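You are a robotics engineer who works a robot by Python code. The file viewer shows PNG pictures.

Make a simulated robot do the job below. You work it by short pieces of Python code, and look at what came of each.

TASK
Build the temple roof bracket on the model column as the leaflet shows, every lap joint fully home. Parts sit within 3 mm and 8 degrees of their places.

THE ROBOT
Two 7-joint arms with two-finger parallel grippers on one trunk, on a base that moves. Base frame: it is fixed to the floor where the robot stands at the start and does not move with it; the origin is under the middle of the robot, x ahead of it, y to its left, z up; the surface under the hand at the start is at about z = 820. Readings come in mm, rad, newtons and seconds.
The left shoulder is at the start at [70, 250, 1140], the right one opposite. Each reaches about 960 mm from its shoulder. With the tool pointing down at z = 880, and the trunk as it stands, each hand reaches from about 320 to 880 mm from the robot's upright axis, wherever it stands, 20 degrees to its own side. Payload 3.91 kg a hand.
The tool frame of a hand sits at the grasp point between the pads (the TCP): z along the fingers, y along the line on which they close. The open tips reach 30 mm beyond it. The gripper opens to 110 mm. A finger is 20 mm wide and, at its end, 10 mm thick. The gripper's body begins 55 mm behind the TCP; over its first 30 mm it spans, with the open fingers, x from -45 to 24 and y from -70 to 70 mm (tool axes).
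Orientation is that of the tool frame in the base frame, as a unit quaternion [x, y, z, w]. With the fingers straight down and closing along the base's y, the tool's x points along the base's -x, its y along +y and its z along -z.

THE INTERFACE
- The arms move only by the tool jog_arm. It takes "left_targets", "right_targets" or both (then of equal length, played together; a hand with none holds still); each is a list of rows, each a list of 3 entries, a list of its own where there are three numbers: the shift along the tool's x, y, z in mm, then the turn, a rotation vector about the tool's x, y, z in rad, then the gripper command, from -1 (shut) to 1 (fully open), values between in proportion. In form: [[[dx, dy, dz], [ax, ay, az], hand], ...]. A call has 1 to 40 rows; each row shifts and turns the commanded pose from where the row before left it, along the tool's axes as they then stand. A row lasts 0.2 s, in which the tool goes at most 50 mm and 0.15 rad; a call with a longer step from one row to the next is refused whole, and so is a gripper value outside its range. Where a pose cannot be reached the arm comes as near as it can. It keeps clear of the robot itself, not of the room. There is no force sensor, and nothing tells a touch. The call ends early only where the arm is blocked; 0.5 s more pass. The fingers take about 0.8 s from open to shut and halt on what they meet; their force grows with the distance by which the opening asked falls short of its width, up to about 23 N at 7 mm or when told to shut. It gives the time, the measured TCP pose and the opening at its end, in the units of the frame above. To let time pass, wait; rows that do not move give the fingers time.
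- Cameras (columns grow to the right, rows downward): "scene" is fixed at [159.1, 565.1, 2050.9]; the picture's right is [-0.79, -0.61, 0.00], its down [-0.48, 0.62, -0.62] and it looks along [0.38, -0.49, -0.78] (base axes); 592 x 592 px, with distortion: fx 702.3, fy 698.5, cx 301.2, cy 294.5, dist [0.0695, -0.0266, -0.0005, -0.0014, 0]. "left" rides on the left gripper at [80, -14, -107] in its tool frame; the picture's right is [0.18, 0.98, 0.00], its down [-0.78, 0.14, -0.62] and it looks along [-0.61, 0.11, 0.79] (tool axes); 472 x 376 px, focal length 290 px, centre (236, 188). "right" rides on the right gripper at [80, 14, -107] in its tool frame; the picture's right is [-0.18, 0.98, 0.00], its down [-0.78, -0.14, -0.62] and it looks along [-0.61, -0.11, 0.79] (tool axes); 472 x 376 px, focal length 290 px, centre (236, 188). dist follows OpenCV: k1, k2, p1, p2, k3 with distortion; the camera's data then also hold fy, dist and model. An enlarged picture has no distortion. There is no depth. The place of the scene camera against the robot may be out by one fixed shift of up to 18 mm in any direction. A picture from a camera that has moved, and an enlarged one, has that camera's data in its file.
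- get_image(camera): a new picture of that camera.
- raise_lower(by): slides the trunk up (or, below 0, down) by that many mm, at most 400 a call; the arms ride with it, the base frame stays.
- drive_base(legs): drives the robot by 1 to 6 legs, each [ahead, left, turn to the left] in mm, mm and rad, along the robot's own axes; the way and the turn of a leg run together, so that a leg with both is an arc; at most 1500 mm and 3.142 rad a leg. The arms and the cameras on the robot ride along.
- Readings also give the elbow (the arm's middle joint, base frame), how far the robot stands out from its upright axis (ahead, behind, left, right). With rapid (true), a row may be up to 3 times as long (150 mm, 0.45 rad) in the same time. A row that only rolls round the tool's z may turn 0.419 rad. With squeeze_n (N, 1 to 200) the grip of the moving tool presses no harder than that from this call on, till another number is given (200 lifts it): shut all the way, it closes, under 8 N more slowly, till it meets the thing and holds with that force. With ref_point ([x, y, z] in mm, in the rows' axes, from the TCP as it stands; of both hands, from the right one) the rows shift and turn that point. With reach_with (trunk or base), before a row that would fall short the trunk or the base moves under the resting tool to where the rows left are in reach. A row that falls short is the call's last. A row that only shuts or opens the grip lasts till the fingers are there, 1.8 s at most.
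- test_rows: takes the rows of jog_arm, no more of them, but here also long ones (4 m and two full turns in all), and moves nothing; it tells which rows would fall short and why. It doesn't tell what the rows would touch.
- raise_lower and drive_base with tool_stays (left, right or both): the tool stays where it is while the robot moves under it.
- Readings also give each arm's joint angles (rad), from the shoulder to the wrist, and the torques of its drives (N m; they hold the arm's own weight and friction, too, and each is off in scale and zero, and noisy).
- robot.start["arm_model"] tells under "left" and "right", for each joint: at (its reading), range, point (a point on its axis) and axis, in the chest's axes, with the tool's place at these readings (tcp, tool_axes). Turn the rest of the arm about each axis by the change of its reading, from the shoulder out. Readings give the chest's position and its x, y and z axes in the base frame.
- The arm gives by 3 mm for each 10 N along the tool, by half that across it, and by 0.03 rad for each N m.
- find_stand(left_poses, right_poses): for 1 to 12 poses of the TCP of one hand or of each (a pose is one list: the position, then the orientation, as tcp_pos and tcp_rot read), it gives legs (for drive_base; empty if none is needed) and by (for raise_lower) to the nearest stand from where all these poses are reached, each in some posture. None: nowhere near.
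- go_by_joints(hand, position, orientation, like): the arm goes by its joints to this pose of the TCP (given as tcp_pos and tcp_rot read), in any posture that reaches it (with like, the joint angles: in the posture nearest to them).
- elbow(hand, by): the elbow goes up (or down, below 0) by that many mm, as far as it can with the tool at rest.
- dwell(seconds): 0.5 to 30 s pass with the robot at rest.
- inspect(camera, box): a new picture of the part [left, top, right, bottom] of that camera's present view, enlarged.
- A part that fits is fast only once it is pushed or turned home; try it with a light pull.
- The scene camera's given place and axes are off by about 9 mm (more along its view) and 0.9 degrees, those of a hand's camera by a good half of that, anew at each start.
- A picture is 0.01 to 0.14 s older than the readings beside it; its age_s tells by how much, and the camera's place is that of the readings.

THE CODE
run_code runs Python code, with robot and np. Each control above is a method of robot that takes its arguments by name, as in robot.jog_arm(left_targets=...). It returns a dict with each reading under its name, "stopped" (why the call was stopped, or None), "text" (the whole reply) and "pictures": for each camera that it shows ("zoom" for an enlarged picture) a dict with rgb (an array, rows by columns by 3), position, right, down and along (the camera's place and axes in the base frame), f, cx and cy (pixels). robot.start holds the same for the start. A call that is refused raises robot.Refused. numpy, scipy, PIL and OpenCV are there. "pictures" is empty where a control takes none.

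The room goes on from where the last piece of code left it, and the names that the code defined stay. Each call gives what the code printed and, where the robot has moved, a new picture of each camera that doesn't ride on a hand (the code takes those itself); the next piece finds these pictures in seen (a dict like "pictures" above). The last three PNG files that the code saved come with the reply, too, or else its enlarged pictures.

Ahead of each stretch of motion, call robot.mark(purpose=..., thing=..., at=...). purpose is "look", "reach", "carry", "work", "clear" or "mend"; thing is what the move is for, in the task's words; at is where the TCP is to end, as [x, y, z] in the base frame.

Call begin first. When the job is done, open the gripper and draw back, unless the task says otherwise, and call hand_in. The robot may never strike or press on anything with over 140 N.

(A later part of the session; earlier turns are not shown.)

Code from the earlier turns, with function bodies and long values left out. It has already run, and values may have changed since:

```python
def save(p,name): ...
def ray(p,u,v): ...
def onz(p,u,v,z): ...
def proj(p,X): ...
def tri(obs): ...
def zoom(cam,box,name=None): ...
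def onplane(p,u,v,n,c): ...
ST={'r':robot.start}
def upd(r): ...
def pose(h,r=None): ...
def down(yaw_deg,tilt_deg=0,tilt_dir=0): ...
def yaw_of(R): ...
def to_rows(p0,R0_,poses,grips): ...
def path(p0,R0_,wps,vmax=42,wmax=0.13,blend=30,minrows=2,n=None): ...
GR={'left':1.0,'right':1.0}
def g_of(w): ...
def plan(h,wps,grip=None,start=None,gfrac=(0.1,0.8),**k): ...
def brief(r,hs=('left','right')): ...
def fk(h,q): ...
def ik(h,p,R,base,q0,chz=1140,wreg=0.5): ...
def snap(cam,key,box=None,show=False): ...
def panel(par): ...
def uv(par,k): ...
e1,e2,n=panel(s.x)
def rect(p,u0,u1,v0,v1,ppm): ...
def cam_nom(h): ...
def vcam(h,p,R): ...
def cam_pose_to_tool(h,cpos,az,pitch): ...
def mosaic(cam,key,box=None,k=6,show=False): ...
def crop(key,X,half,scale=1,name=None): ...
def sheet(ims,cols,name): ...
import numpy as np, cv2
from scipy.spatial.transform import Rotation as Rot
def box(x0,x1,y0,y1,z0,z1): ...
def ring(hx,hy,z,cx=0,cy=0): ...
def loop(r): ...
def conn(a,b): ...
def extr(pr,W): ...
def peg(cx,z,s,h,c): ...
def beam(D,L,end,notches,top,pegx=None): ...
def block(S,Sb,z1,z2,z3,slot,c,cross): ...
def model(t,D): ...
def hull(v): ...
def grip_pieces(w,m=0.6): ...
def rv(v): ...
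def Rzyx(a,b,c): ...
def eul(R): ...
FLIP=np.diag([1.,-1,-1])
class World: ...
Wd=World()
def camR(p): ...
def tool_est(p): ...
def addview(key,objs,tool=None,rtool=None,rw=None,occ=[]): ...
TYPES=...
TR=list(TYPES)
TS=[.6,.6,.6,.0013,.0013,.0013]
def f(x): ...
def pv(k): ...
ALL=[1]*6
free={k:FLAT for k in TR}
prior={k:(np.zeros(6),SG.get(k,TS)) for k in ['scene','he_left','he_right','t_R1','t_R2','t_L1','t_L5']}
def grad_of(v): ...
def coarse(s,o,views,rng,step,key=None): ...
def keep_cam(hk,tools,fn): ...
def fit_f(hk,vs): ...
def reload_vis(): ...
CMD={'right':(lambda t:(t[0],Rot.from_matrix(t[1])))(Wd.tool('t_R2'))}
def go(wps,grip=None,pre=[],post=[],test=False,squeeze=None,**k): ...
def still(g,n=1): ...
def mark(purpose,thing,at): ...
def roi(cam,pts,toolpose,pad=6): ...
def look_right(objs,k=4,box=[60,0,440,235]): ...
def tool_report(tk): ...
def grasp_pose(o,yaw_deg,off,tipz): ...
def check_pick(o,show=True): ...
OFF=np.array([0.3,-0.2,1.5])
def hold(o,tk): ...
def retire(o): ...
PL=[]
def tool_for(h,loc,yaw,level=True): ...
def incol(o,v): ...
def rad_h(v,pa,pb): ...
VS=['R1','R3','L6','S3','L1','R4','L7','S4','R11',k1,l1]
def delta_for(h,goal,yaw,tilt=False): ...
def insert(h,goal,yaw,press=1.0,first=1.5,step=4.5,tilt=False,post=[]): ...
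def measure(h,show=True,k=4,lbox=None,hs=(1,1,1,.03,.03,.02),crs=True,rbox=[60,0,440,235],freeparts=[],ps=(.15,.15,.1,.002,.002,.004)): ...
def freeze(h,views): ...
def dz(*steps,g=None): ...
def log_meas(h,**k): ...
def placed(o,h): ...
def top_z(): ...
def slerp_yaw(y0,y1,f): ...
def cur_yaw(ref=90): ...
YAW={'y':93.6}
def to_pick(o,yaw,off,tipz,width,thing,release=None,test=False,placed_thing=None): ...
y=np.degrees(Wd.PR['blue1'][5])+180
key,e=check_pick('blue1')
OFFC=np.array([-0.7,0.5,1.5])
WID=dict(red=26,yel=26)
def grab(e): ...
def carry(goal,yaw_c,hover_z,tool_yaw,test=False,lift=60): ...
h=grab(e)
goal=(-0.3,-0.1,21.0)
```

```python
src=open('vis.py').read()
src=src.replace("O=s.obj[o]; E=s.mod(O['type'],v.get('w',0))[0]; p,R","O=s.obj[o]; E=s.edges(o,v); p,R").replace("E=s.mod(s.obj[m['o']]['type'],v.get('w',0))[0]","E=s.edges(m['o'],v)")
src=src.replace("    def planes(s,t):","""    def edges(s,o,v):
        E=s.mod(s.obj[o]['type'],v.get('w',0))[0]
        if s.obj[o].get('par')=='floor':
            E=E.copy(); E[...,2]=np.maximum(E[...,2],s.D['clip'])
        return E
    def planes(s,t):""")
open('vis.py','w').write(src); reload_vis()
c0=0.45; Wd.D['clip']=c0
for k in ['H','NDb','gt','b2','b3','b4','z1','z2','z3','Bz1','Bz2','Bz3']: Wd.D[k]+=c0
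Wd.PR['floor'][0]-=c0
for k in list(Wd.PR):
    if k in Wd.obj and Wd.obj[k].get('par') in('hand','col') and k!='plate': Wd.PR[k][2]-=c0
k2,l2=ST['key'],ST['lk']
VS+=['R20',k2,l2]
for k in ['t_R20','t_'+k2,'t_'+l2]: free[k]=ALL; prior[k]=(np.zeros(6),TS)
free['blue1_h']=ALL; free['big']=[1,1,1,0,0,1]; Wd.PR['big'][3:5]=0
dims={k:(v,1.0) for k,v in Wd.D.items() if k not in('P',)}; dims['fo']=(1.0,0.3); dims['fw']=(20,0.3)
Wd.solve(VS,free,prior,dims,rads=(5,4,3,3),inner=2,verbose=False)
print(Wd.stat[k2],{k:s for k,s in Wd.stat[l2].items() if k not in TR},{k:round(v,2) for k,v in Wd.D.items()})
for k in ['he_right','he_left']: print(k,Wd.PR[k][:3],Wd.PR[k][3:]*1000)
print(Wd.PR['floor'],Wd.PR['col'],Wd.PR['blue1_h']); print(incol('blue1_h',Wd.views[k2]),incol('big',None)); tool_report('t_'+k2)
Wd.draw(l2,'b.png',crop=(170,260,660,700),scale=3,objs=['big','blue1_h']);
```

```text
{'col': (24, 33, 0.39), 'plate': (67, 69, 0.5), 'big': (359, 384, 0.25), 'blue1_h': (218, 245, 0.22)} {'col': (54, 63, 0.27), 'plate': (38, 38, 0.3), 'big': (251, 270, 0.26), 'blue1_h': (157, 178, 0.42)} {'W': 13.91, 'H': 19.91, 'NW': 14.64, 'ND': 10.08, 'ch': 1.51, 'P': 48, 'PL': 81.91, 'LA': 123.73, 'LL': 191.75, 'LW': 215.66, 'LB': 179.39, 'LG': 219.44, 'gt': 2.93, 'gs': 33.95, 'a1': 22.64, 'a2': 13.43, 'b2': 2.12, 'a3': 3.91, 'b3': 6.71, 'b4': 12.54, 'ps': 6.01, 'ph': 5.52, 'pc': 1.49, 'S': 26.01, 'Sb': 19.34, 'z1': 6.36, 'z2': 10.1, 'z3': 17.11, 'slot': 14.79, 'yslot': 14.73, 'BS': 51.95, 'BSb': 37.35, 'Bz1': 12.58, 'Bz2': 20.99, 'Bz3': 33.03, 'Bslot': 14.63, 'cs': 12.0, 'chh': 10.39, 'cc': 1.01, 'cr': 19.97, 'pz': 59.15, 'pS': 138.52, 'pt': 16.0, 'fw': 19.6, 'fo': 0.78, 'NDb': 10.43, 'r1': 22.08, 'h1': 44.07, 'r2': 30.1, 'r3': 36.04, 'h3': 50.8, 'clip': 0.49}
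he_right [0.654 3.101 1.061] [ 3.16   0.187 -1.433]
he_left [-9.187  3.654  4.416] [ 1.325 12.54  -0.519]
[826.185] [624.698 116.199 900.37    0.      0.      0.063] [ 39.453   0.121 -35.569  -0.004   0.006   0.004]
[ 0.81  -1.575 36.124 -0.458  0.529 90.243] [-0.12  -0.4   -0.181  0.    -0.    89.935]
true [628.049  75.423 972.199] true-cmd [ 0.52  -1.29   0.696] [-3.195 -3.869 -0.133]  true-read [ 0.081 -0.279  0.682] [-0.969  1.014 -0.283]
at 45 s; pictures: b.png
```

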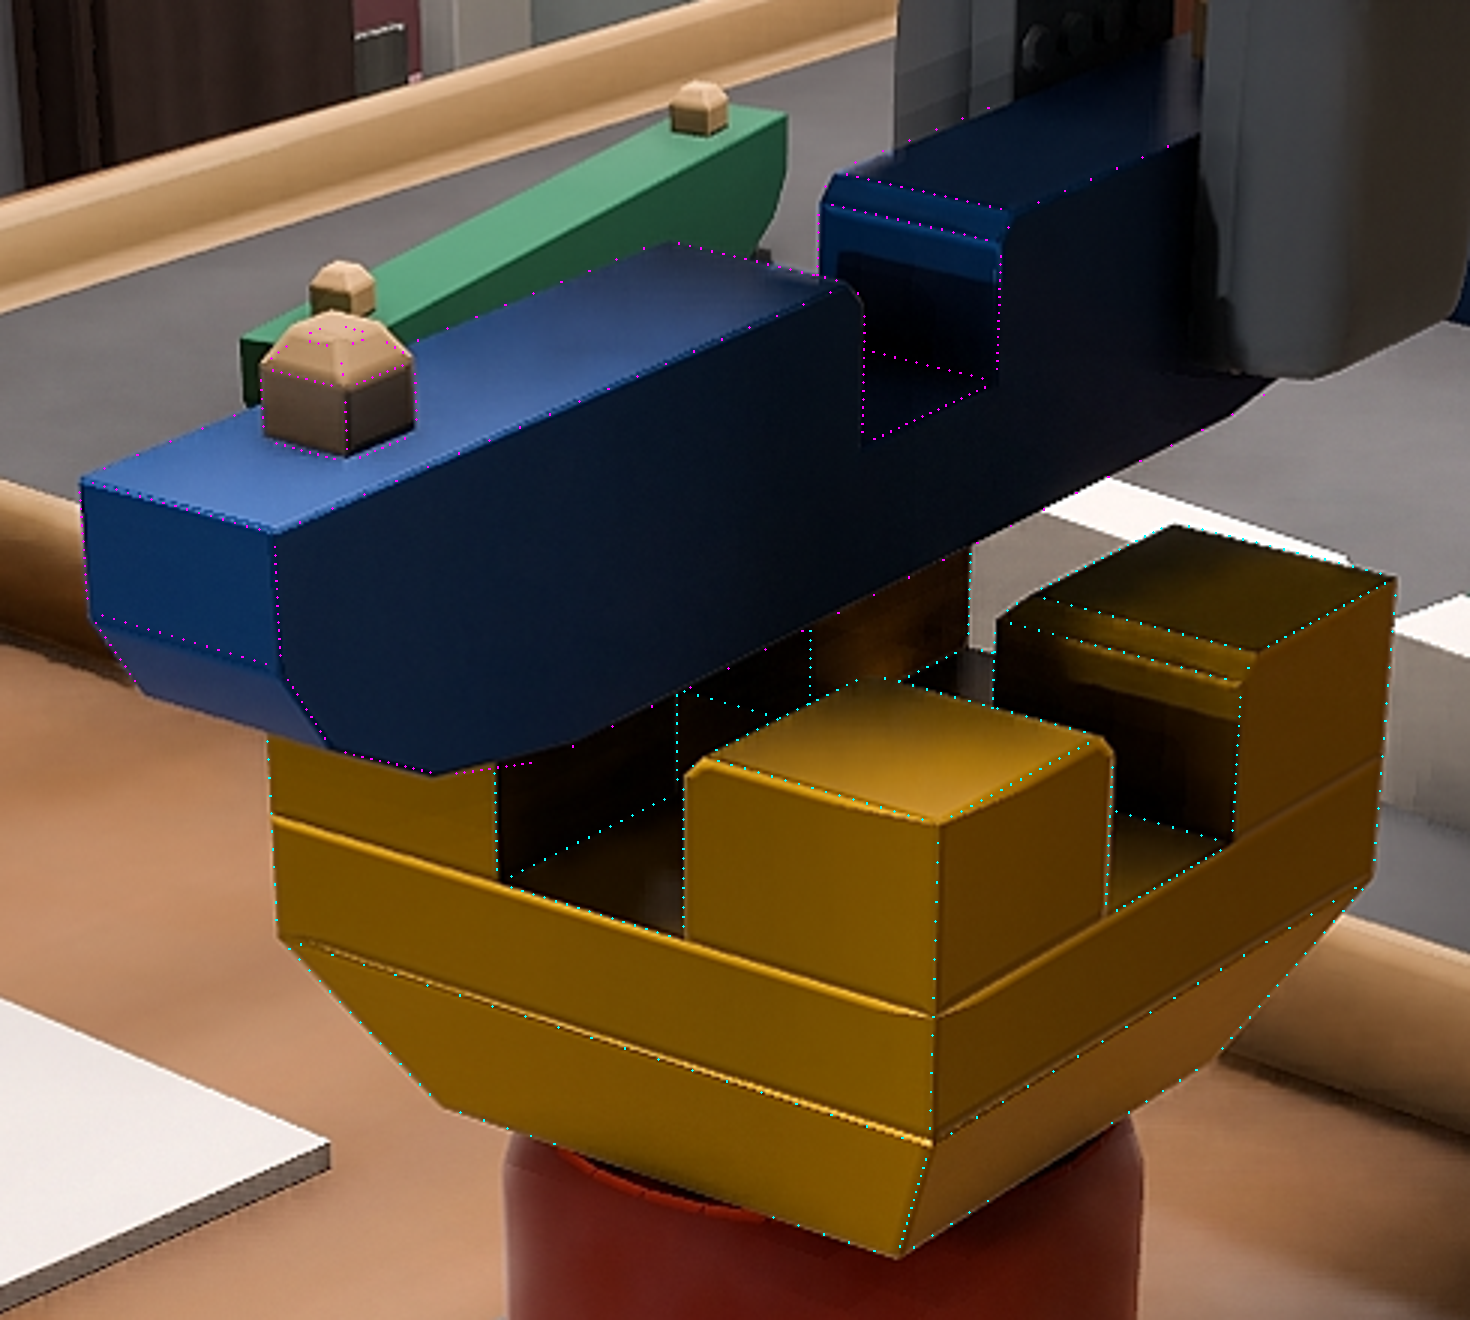

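```python
free.pop('blue1_h'); free[freeze('blue1_h',[k2,l2])]=ALL
Wd.D.update(W=13.95,H=19.98,ph=5.9,pc=1.7,LA=123.9,LL=191.9,LW=215.9,LB=179.7,LG=219.7,PL=82,z2=10.05,z3=17.05,Bz2=21,Bz3=33)
def rel_goal(o,dx=0,dy=0,dz_=0):
    b=Wd.PR[o]; return np.array([b[0]+dx,b[1]+dy,b[2]+dz_])
goal=rel_goal('big',dz_=21); yc=np.degrees(Wd.PR['big'][5]); print(goal,yc)
r=insert('blue1_h',goal,yc,press=0.5,tilt=True)
log_meas('blue1_h',crs=False,freeparts=['big']);
```

```text
[-0.12  -0.4   20.819] 89.9354974659211
rows 5 t 46.1 stopped None | cmd [626.619  77.505 955.334] read-cmd [-0.219 -1.205  0.366] [-1.706 -6.899 -4.81 ] w 12.8 
   q [1.496, 0.311, -1.44, 1.609, -1.641, 1.674, -0.014] tau [26.64, -0.47, 7.09, 2.48, 0.47, 0.17, 0.03] chest [76.5, -98.7, 1135.6]
coarse [ 0.15  -0.001] 0.66 [ 0.25 -1.25  0.5 ] 0.58
R {'col': (34, 45, 0.4), 'plate': (58, 61, 0.23), 'big': (472, 491, 0.28), 'blue1_h': (185, 223, 0.23)}
L {'col': (54, 61, 0.27), 'plate': (38, 38, 0.35), 'big': (224, 240, 0.21), 'blue1_h': (131, 160, 0.53)}
true [626.463  76.859 956.511] true-cmd [-0.156 -0.647  1.177] [-4.132 -5.996 -4.536]  true-read [ 0.288 -1.002  0.808] [-0.597  0.472  0.262]
in hand [ 39.526   0.034 -35.582] [-0.153  0.183  0.106] 
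IN COLUMN FRAME [-0.417  0.32  20.746 -0.024 -0.089 89.54 ]
big [-0.096 -0.29  -0.142 -0.097 -0.071 89.58 ]
at 46 s; pictures: scene, a.png, b.png
```

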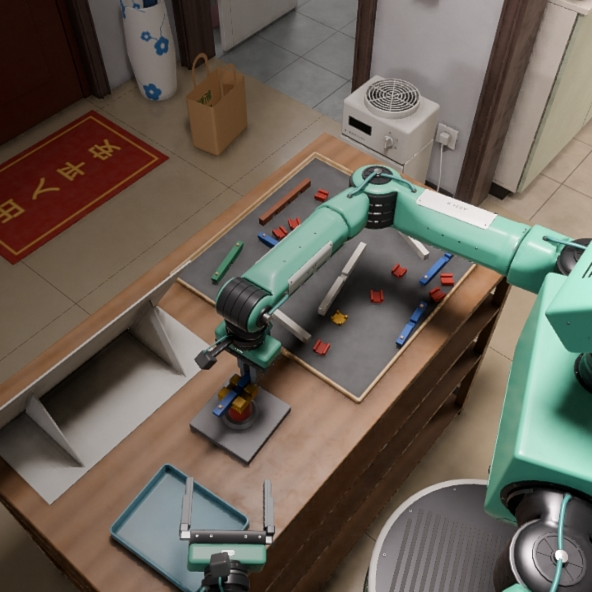

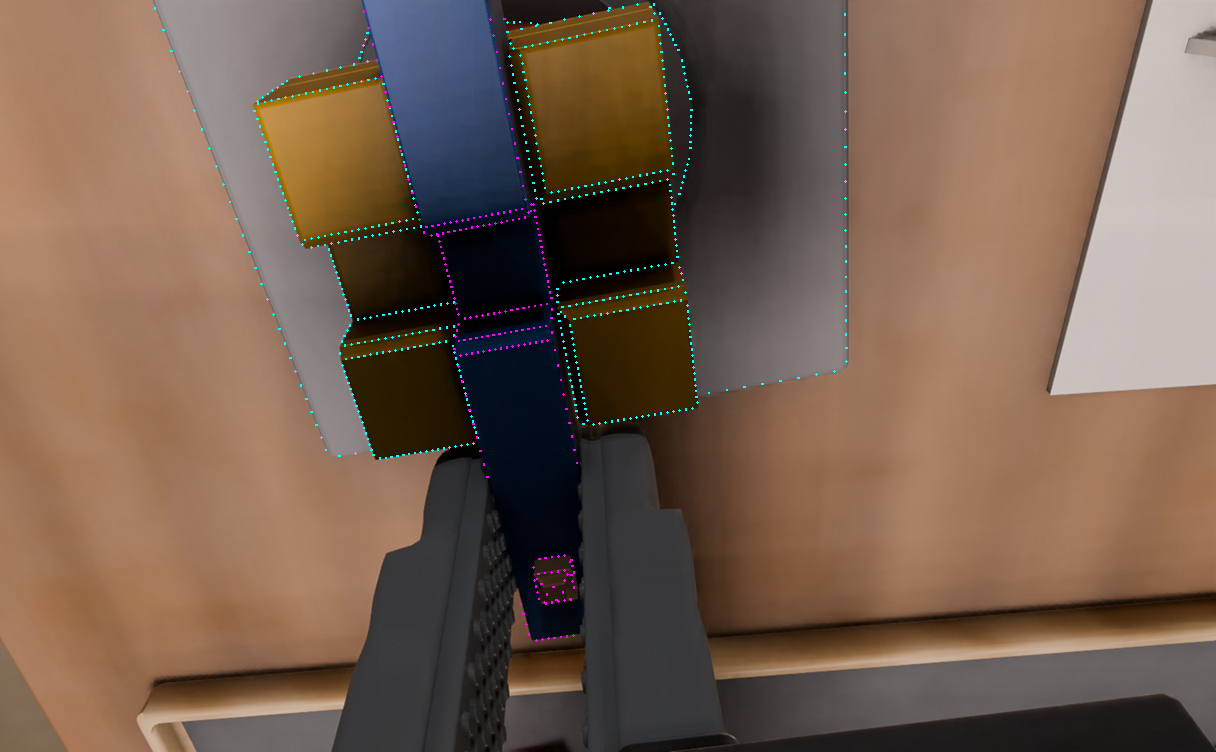

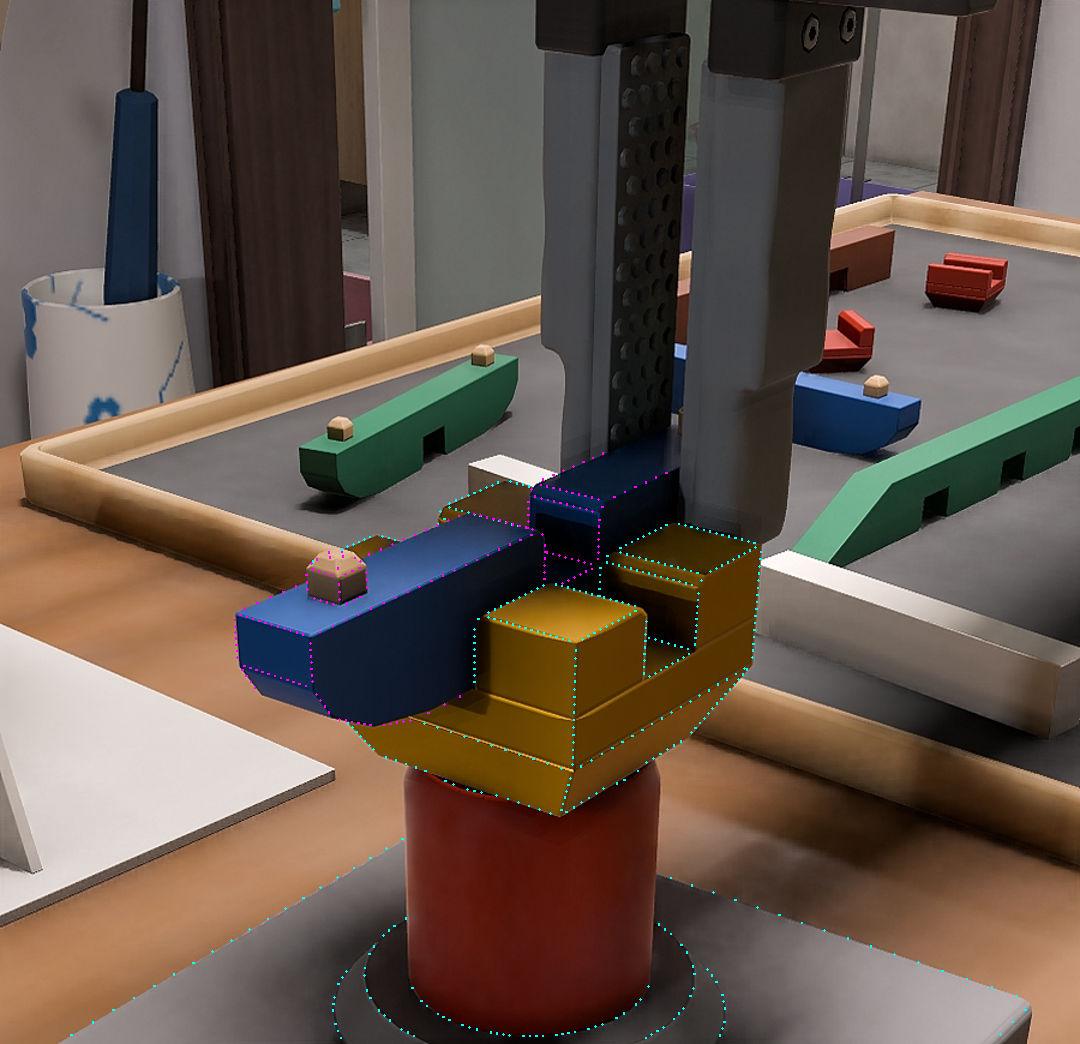

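```python
brr=np.array([959.,19.5,823.])
PANEL=np.array([brr+u*e1+v*e2 for u in np.arange(0,431,10) for v in np.arange(0,311,10)])-[4,0,0]
GUS=np.array([[784+(1-a)*0+a*66+b*(170-a*104),y0,823+a*192] for y0 in (108,366) for a in np.linspace(0,1,20) for b in np.linspace(0,1,8)])
def boxpts(b,n=5):
    lo,hi=b.min(0),b.max(0); g=np.stack(np.meshgrid(*[np.linspace(lo[i],hi[i],max(2,int((hi[i]-lo[i])/n)+1)) for i in range(3)]),-1).reshape(-1,3); return g
def hand_boxes(w):
    Bx=[box(-47,26,-72,72,-135,-54),box(-62,62,-62,62,-255,-130),box(20,112,-12,45,-150,-92)]
    for s in (-1,1): Bx+=[box(-10,10,s*(w/2),s*(w/2+10),-56,30),box(-10,10,s*(w/2),s*(w/2+14),-56,3)]
    return Bx
def sdist(P,b):
    lo,hi=b.min(0),b.max(0); d=np.maximum(lo-P,P-hi); return np.linalg.norm(np.maximum(d,0),axis=1)+np.minimum(d.max(1),0)
def part_pts(o):
    E=Wd.mod(Wd.obj[o]['type'])[0]; P=np.vstack([a+(b-a)*np.linspace(0,1,int(np.linalg.norm(b-a)/2)+2)[:,None] for a,b in E]); p,R=Wd.opose(o); return P@R.T+p
def obstacles(skip=()):
    lp,lR=pose('left'); LH=lR.apply(np.vstack([boxpts(b,12) for b in hand_boxes(110)]))+lp
    ob={'panel':np.vstack([PANEL,GUS]),'left hand':LH}
    for o in ['col']+PL+TR:
        if o not in skip: ob[o]=part_pts(o)
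    rim=np.array([[466,-568],[967,-575],[972,-82],[472,-76]]); ob['rim']=np.vstack([np.c_[np.linspace(rim[i],rim[(i+1)%4],200),np.full(200,z)] for i in range(4) for z in (830,838)])
    return ob
def clearance(rows,held=None,skip=(),w0=None,lim=25):
    ob=obstacles(skip); p,R=CMD['right']; best={}; g0=GR['right']
    hb=None
    if held:
        E=Wd.mod(Wd.obj[held]['type'])[0].reshape(-1,3); d=Wd.PR[held]; hb=(E@Rzyx(*d[3:]).T+d[:3])@FLIP
    for i,(d,a,g) in enumerate(rows):
        for f in (0.5,1):
            pp=p+R.apply(d)*f+[0,0,1]; RR=R*Rot.from_rotvec(np.array(a)*f); w=w0 or ((g0+(g-g0)*f)+1)*55
            for k,P in ob.items():
                Q=RR.inv().apply(P-pp)
                if np.min(np.linalg.norm(Q-[0,0,-80],axis=1))>260: continue
                m=min(sdist(Q,b).min() for b in hand_boxes(w)+([hb] if held else []))
                if m<best.get(k,(1e9,))[0]: best[k]=(round(float(m),1),i)
        p=p+R.apply(d); R=R*Rot.from_rotvec(a); g0=g
    out={k:v for k,v in best.items() if v[0]<(80 if k in('panel','left hand') else lim)}
    return out
def safe(c):
    print('clearance',c)
    for k,(m,i) in c.items(): assert m>(35 if k in('panel','left hand') else 1.0),(k,m,i)
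def via(pc,far,dist):
    d=far-pc; u=d/np.linalg.norm(d); w=pc+u*min(dist,0.55*np.linalg.norm(d))
    if w[0]>685: w=np.array([685,pc[1]-max(dist,200)])
    return w
def to_pick(o,yaw,off,tipz,width,thing,test=False):
    gp,gR=grasp_pose(o,yaw,off,tipz); hov=np.r_[gp[:2],Wd.PR['floor'][0]+37+30]-OFF
    p0,R0_=CMD['right']; y0=cur_yaw(YAW['y']); zc=max(top_z()+30+22,p0[2]+25)
    up=np.r_[p0[:2],zc+8]; w=via(p0[:2],hov[:2],175); u=(hov[:2]-w)/np.linalg.norm(hov[:2]-w)
    f=0.97*np.linalg.norm(w-p0[:2])/(np.linalg.norm(w-p0[:2])+np.linalg.norm(hov[:2]-w))
    wps=[(up,R0_),(np.r_[w,zc+8],slerp_yaw(y0,yaw,f)),(np.r_[hov[:2]-u*12,hov[2]+32],slerp_yaw(y0,yaw,0.98)),(hov,gR)]
    kw=dict(grip=g_of(width),gfrac=(0.25,0.7),blend=24)
    rows=plan('right',wps,start=CMD['right'],**kw); safe(clearance(rows))
    sv=CMD['right'],GR['right']; CMD['right']=(hov,gR); GR['right']=g_of(width)
    try: c=clearance(plan('right',[(gp-OFF,gR)],start=CMD['right'],vmax=8),skip=[o],lim=10)
    finally: CMD['right'],GR['right']=sv
    safe(c); t=robot.test_rows(right_targets=rows+to_rows(hov,gR,[(gp-OFF,gR)],[g_of(width)]))['text']; print(len(rows),t); assert t.startswith('every row')
    if test: return
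    mark('reach',thing,gp); r=go(wps,**kw); YAW['y']=yaw; ST['pick']=(o,yaw,off,tipz,thing)
    return r
def carry(goal,yaw_c,hover_z,tool_yaw,test=False,lift=60):
    o,h,thing=ST['held']; tp,tR=tool_for(h,(goal[0],goal[1],hover_z),yaw_c,level=False); tp=tp-OFFC
    assert abs((yaw_of(tR)-tool_yaw+180)%360-180)<10,(yaw_of(tR),tool_yaw)
    y1=tool_yaw+(yaw_of(tR)-tool_yaw+180)%360-180
    p0,R0_=CMD['right']; y0=cur_yaw(YAW['y']); zc=max(top_z()+20-Wd.PR[h][2],tp[2]+22)
    w=via(tp[:2],p0[:2],190); f=np.linalg.norm(w-p0[:2])/(np.linalg.norm(w-p0[:2])+np.linalg.norm(tp[:2]-w))
    wps=[(p0+[0,0,lift],R0_),(np.r_[w,zc+8],slerp_yaw(y0,y1,min(1,f*1.05))),(np.r_[tp[:2],zc+4],tR),(tp,tR)]
    rows=plan('right',wps,start=CMD['right'],blend=24); c=clearance(rows[:-3],held=h,w0=WID.get(TYPES[o],14)); safe(c)
    t=robot.test_rows(right_targets=rows)['text']; print(len(rows),t); assert t.startswith('every row')
    if test: return
    mark('carry',thing,tp+OFFC-[0,0,hover_z-goal[2]]); r=go(wps,blend=24); YAW['y']=y1; return r
def release(width,also=[],show=True,**k):
    o,h,thing=ST['held']; placed(o,h); mark('clear',thing,CMD['right'][0]+[0,0,50]); go([],pre=still(g_of(width)))
    measure(None,freeparts=[o]+also,ps=(.4,.4,.4,.006,.006,.01),show=show,**k)
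release(26,also=['big'],show=False)
y=np.degrees(Wd.PR['garm'][5])+180
r=to_pick('garm',y,39,5,26,'short green arm')
key,e=check_pick('garm')
```

```text
rows 1 t 46.7 stopped None | cmd [626.619  77.505 955.334] read-cmd [-1.319 -0.705 -0.034] [-7.577  1.386  2.28 ] w 26.2 
   q [1.494, 0.309, -1.44, 1.606, -1.634, 1.677, -0.024] tau [29.61, -0.07, 8.23, 0.68, 0.12, 0.13, 0.1] chest [76.3, -98.5, 1135.5]
coarse [-0.3  0. ] 0.66 [-0.25 -0.75  0.5 ] 0.6
R {'col': (33, 45, 0.63), 'plate': (58, 60, 0.35), 'big': (470, 492, 0.26), 'blue1': (245, 286, 0.29)}
L {'col': (54, 63, 0.37), 'plate': (38, 38, 0.34), 'big': (224, 239, 0.22), 'blue1': (160, 187, 0.48)}
true [625.431  77.17  955.22 ] true-cmd [-1.188 -0.336 -0.113] [-9.373 -0.135  3.229]  true-read [-0.325 -0.625  0.494] [ 0.004 -1.123 -0.518]
blue1 [-0.3    0.435 20.734 -0.069  0.076 89.476]
big [-0.038 -0.223 -0.121 -0.059 -0.014 89.518]
clearance {'panel': (57.9, 8), 'big': (3.6, 0), 'blue1': (6.0, 0), 'garm': (15.6, 14)}
clearance {}
15 every row is in reach
rows 15 t 50.8 stopped None | cmd [ 908.832 -197.066  891.685] read-cmd [-1.632 -0.134  1.915] [-1.56   1.253 -4.824] w 26.2 
   q [1.431, 0.611, -1.421, 0.977, -1.705, 1.562, -1.108] tau [32.57, 1.33, 6.63, 1.86, 0.06, 0.09, 0.12] chest [77.4, -99.0, 1137.8]
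coarse (array([ 0.25, -0.75,  1.5 ]), np.float64(0.6691399230996407))
R24 {'blue2': (129, 167, 0.53), 'garm': (106, 175, 0.26), 'white3': (6, 14, 2.07), 'yel1': (209, 224, 0.4)}
part shift [-0.03   0.049  0.     0.     0.    -0.002]
true [ 908.023 -197.037  894.274] true-cmd [-0.809  0.029  2.589] [-3.03   1.684 -3.118]  true-read [ 0.212 -0.679  1.172] [-1.698  0.792  1.155]
at 51 s; pictures: scene, a.png
```

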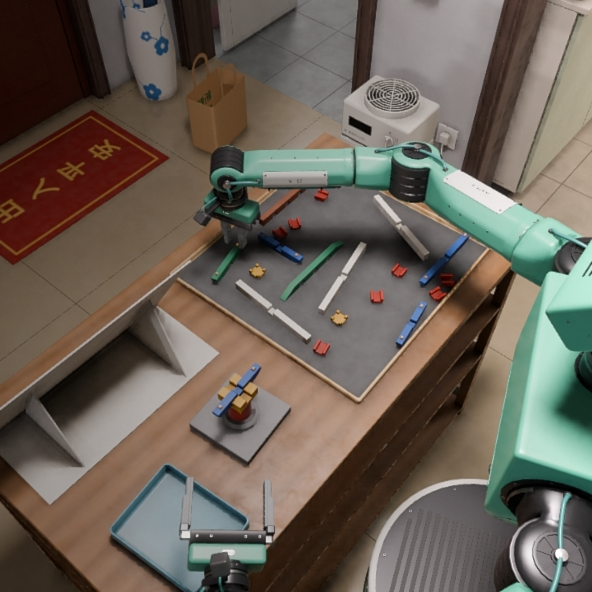

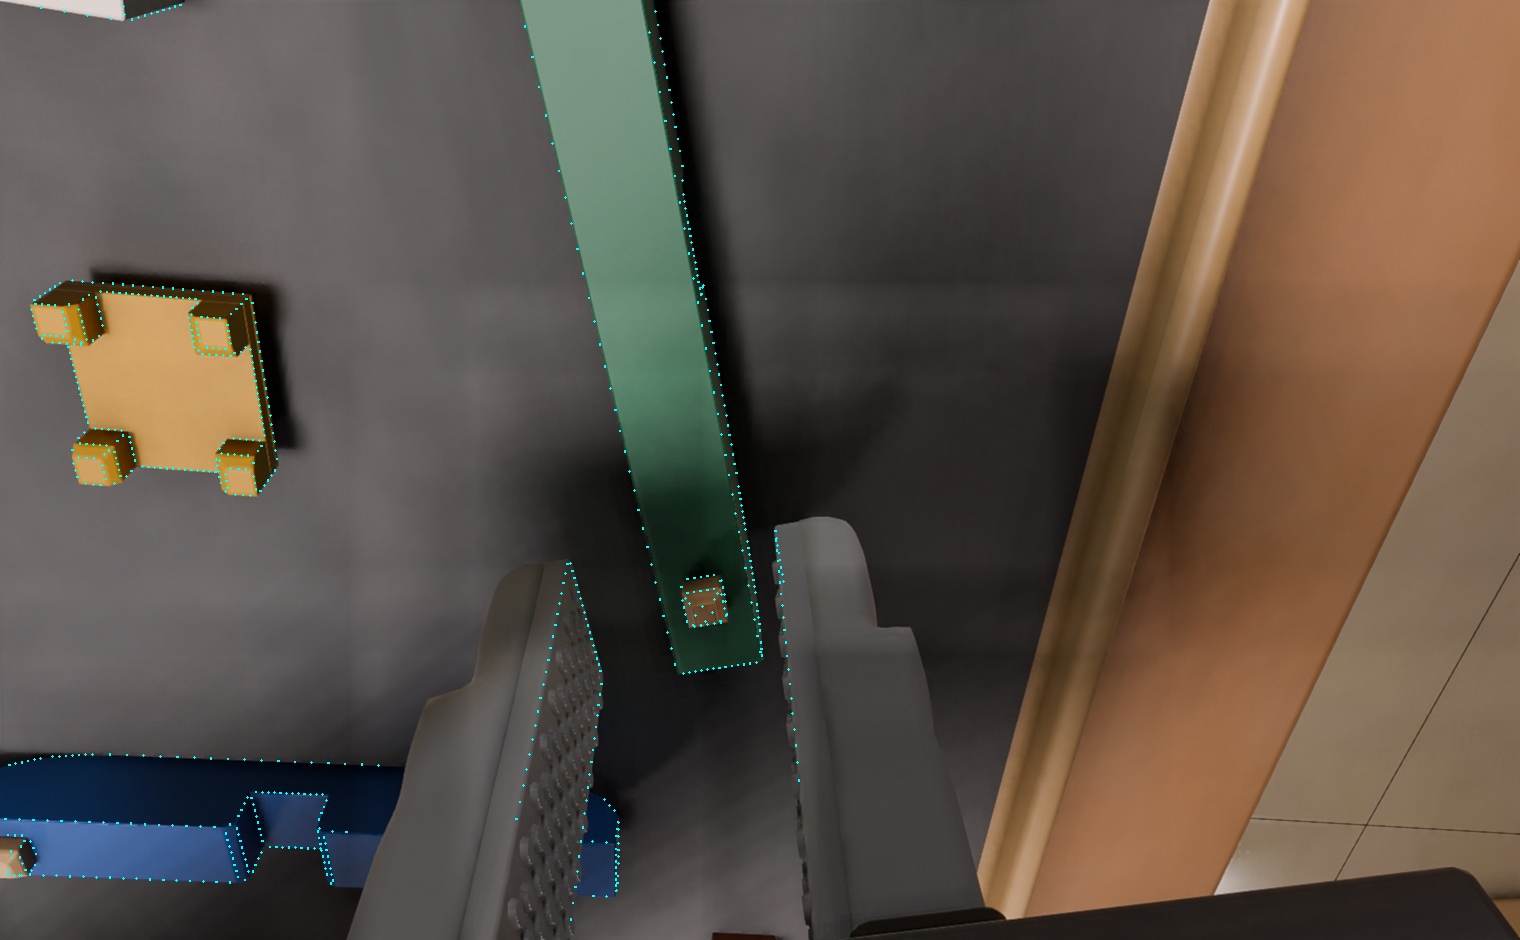

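```python
OFFC=np.array([0,-0.4,1.2])
h=grab(e)
goal=(-0.2,0.1,20.8)
r=carry(goal,179.5,45,183.6)
log_meas(h,freeparts=['big','blue1']);
```

```text
rows 5 t 52.4 stopped None | cmd [ 909.851 -197.26   858.597] read-cmd [-2.051  0.16   0.703] [-3.119  2.505 -4.804] w 12.8 
   q [1.388, 0.597, -1.429, 0.951, -1.716, 1.513, -1.119] tau [32.51, 1.26, 6.3, 1.48, 0.06, -0.01, 0.1] chest [77.5, -99.0, 1137.8]
clearance {'panel': (51.0, 9), 'rim': (16.1, 0)}
15 every row is in reach
rows 15 t 56.4 stopped None | cmd [663.436 118.783 979.17 ] read-cmd [-0.236  1.717 -0.67 ] [-3.944 -2.106 -3.786] w 12.8 
   q [1.548, 0.192, -1.438, 1.377, -1.621, 1.691, -1.693] tau [31.28, 0.6, 7.89, 0.73, 0.13, -0.02, 0.1] chest [77.6, -100.1, 1133.8]
coarse hand [-1.    -0.25   1.     0.012] 0.6
coarse [0.15 0.  ] 0.68 [-0.25 -0.25  0.  ] 0.67
R {'col': (32, 39, 0.43), 'plate': (45, 53, 0.98), 'big': (230, 248, 0.37), 'blue1': (261, 310, 0.43), 'garm_h': (115, 146, 0.33)}
L {'col': (57, 63, 0.38), 'plate': (38, 38, 0.46), 'big': (197, 226, 0.34), 'blue1': (106, 136, 0.55), 'garm_h': (132, 169, 0.86)}
true [661.638 120.333 979.162] true-cmd [-1.798  1.551 -0.008] [-1.79  -2.025 -2.652]  true-read [-0.373 -0.303  0.488] [0.943 0.705 1.308]
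in hand [ 38.055  -0.254 -33.939] [-0.052  0.042 -0.295] 
IN COLUMN FRAME [ -0.859   2.441  44.779   0.056   0.153 179.054]
big [-0.116 -0.163 -0.061 -0.016  0.019 89.458]
blue1 [-0.275  0.554 20.732 -0.171  0.084 89.399]
at 56 s; pictures: scene, a.png, b.png
```

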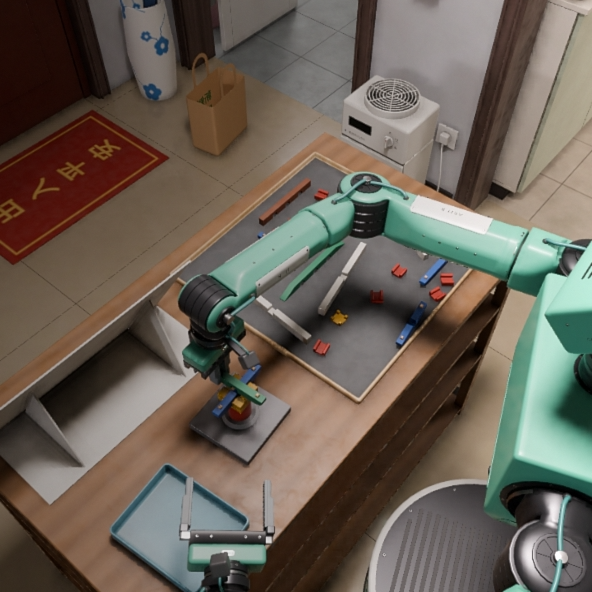

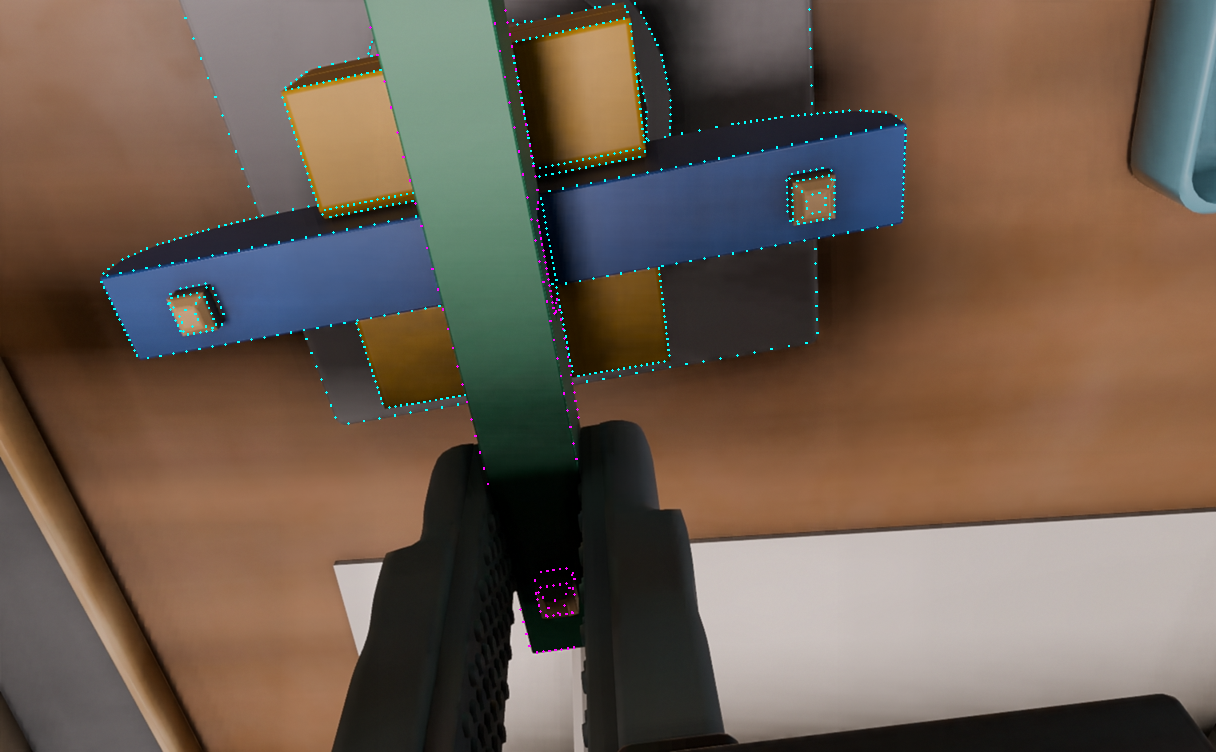

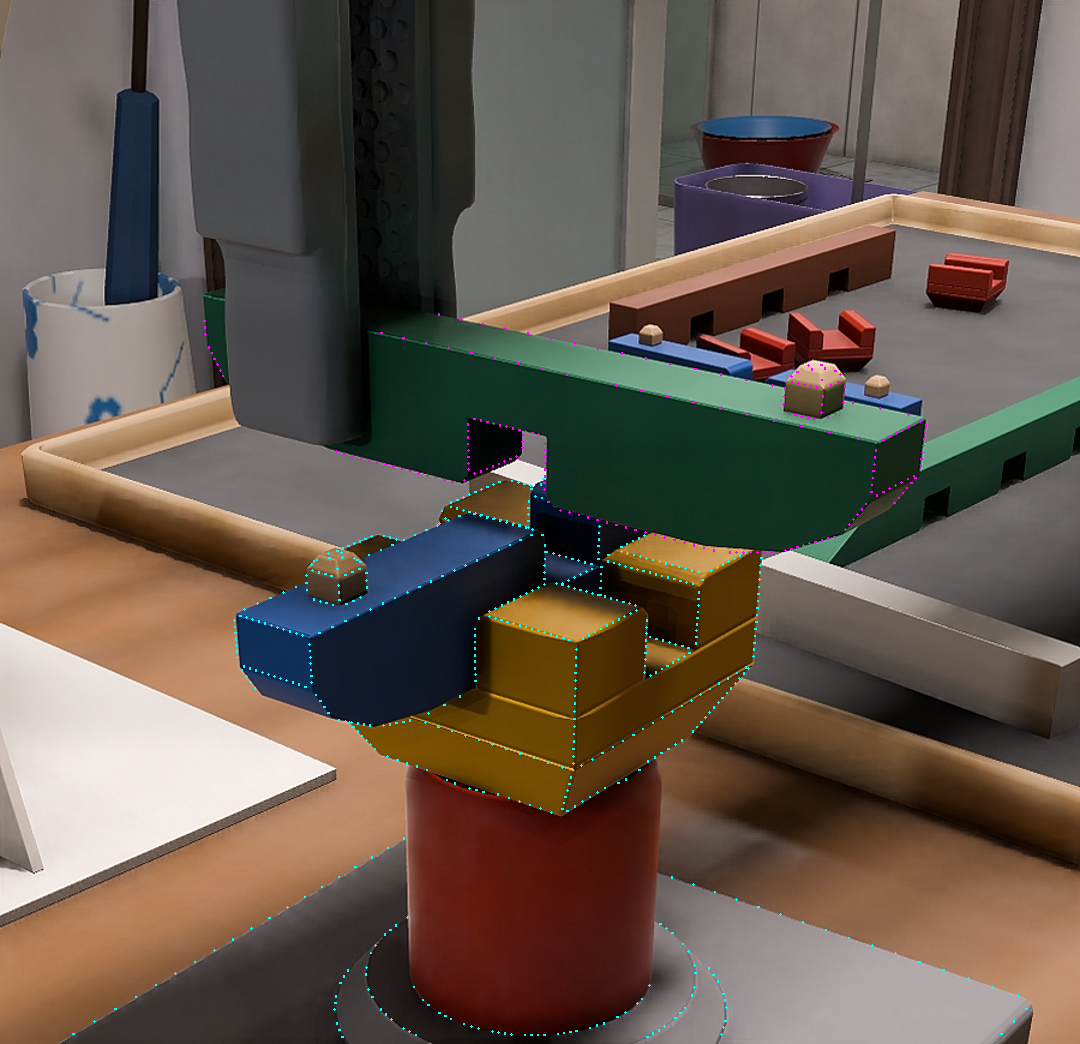

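```python
def refit(h,init=None,freeparts=[],hs=(1,.3,1,.006,.02,.004),rads=(8,6,4,3,3)):
    key,lk=ST['key'],ST['lk']; tk,tl='t_'+key,'t_'+lk
    if init is not None: Wd.PR[h]=np.array(init,float)
    fr={tk:ALL,tl:ALL,h:ALL}; pr={tk:(np.array([0,0,.3,0,0,0]),[1,1,1,.0015,.0015,.0015]),tl:(Wd.PR[tl].copy(),[.5,.5,.5,.001,.001,.001]),h:(Wd.PR[h].copy(),hs)}
    for o in freeparts: fr[o]=ALL; pr[o]=(Wd.PR[o].copy(),(.15,.15,.1,.002,.002,.004))
    Wd.solve([key,lk],fr,pr,rads=rads,verbose=False)
    print(Wd.stat[key].get(h),Wd.stat[lk].get(h),'in hand',Wd.PR[h][:3],np.degrees(Wd.PR[h][3:]),'\nIN COLUMN FRAME',incol(h,Wd.views[key]))
a=Wd.draw(ST['key'],crop=(440,0,800,860),scale=1.6,objs=['garm_h'])
refit('garm_h',[38.4,0.08,-34.0,-0.003,0.002,0.002],freeparts=['big','blue1'])
b=Wd.draw(ST['key'],crop=(440,0,800,860),scale=1.6,objs=['garm_h']); sheet([a,b],2,'a.png')
Wd.draw(ST['lk'],'b.png',crop=(150,220,800,520),scale=2.4,objs=['garm_h']);
```

```text
(116, 146, 0.34) (136, 169, 0.84) in hand [ 38.104  -0.267 -33.849] [-0.034  0.035 -0.258] 
IN COLUMN FRAME [ -0.934   2.51   44.878   0.097   0.149 179.071]
at 56 s; pictures: a.png, b.png
```

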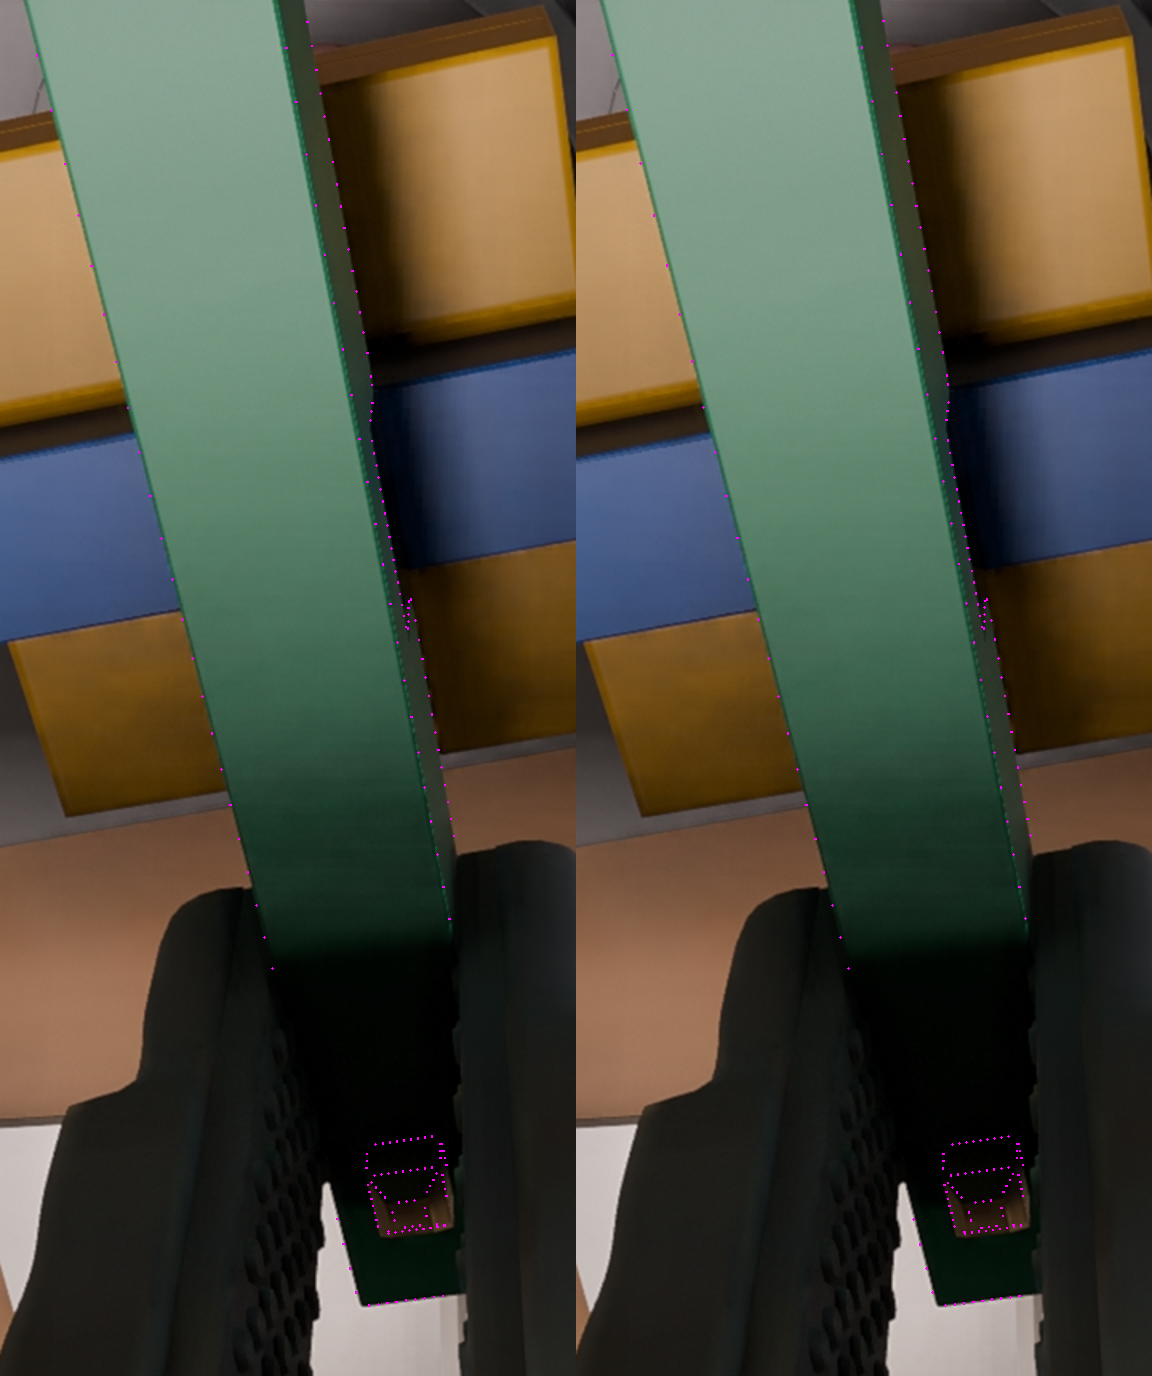

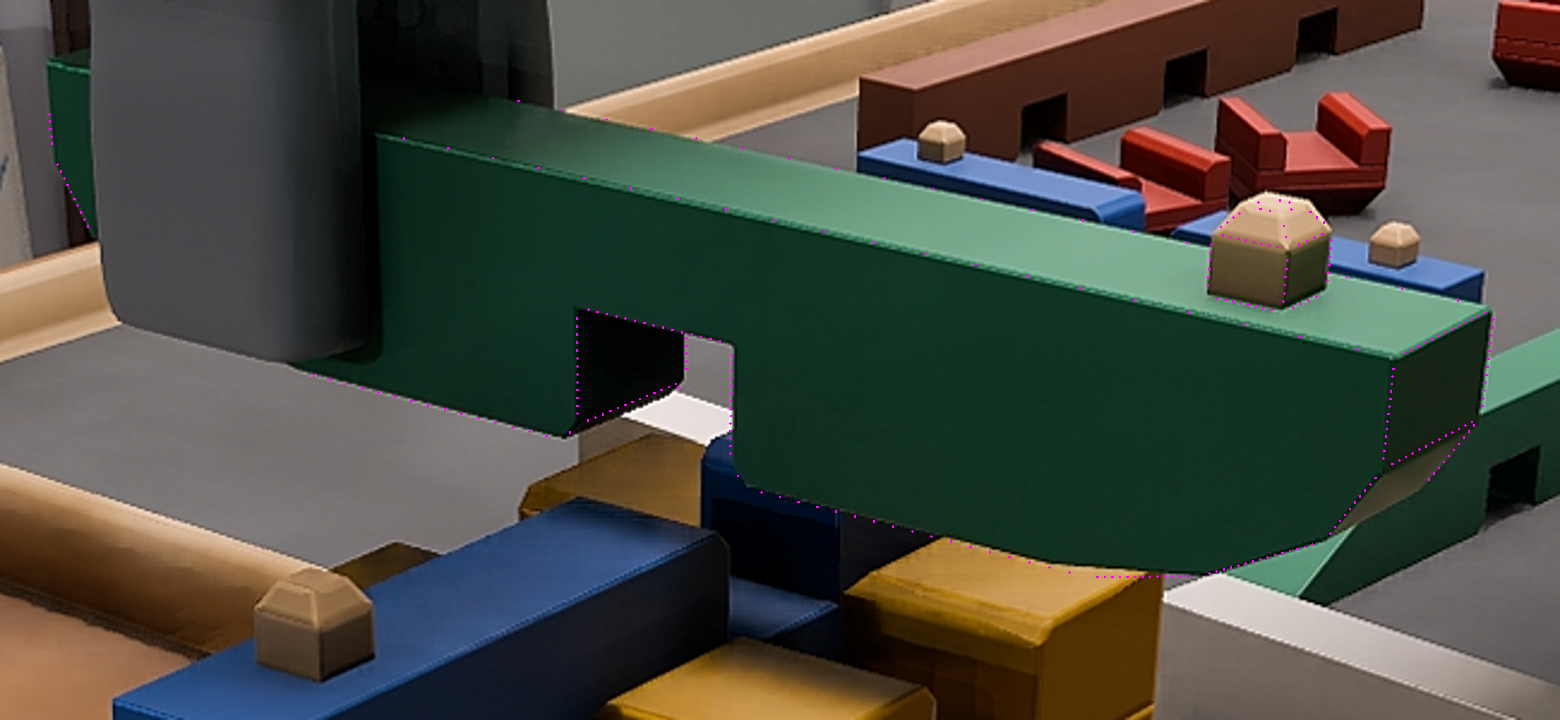

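```python
k3,l3=ST['key'],ST['lk']; VS2=[k3,l3]; n3=freeze('garm_h',[k3,l3])
goal=np.array([Wd.PR['blue1'][0],0.65*Wd.PR['big'][1]+0.35*Wd.PR['blue1'][1],20.8]); yc=179.45; print(goal)
mark('work','short green arm',delta_for('garm_h',goal,yc)[0]+OFFC)
r=insert('garm_h',goal,yc,press=1.3,first=1.0)
log_meas('garm_h',crs=False,freeparts=['big','blue1']);
```

```text
[-0.284  0.133 20.8  ]
rows 7 t 58.1 stopped None | cmd [664.221 116.701 953.792] read-cmd [-0.621  0.399  0.208] [-4.057  1.878 -2.402] w 12.8 
   q [1.517, 0.201, -1.457, 1.384, -1.644, 1.66, -1.705] tau [30.66, 2.02, 7.36, 0.31, -0.16, 0.72, 0.01] chest [77.4, -99.8, 1133.8]
coarse [-0.45 -0.  ] 0.61 [-0.25  0.5   2.5 ] 0.5
R {'col': (10, 42, 2.25), 'plate': (24, 43, 1.03), 'big': (182, 324, 0.99), 'blue1': (321, 395, 0.42), 'garm_h': (94, 122, 0.35)}
L {'col': (48, 63, 0.91), 'plate': (21, 38, 0.68), 'big': (133, 148, 0.37), 'blue1': (133, 179, 0.76), 'garm_h': (86, 111, 0.46)}
true [662.564 118.231 956.695] true-cmd [-1.657  1.53   2.902] [-2.86  -0.646 -2.68 ]  true-read [0.04  0.38  2.256] [-0.801 -1.173 -0.304]
in hand [ 37.437  -0.029 -34.518] [ 0.255 -0.26  -0.379] 
IN COLUMN FRAME [  0.498  -0.228  21.789   0.42   -0.231 179.346]
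big [-0.193  0.04   0.067  0.143  0.094 89.51 ]
blue1 [ 0.006  0.09  20.877 -0.148 -0.256 89.389]
at 58 s; pictures: scene, a.png, b.png
```

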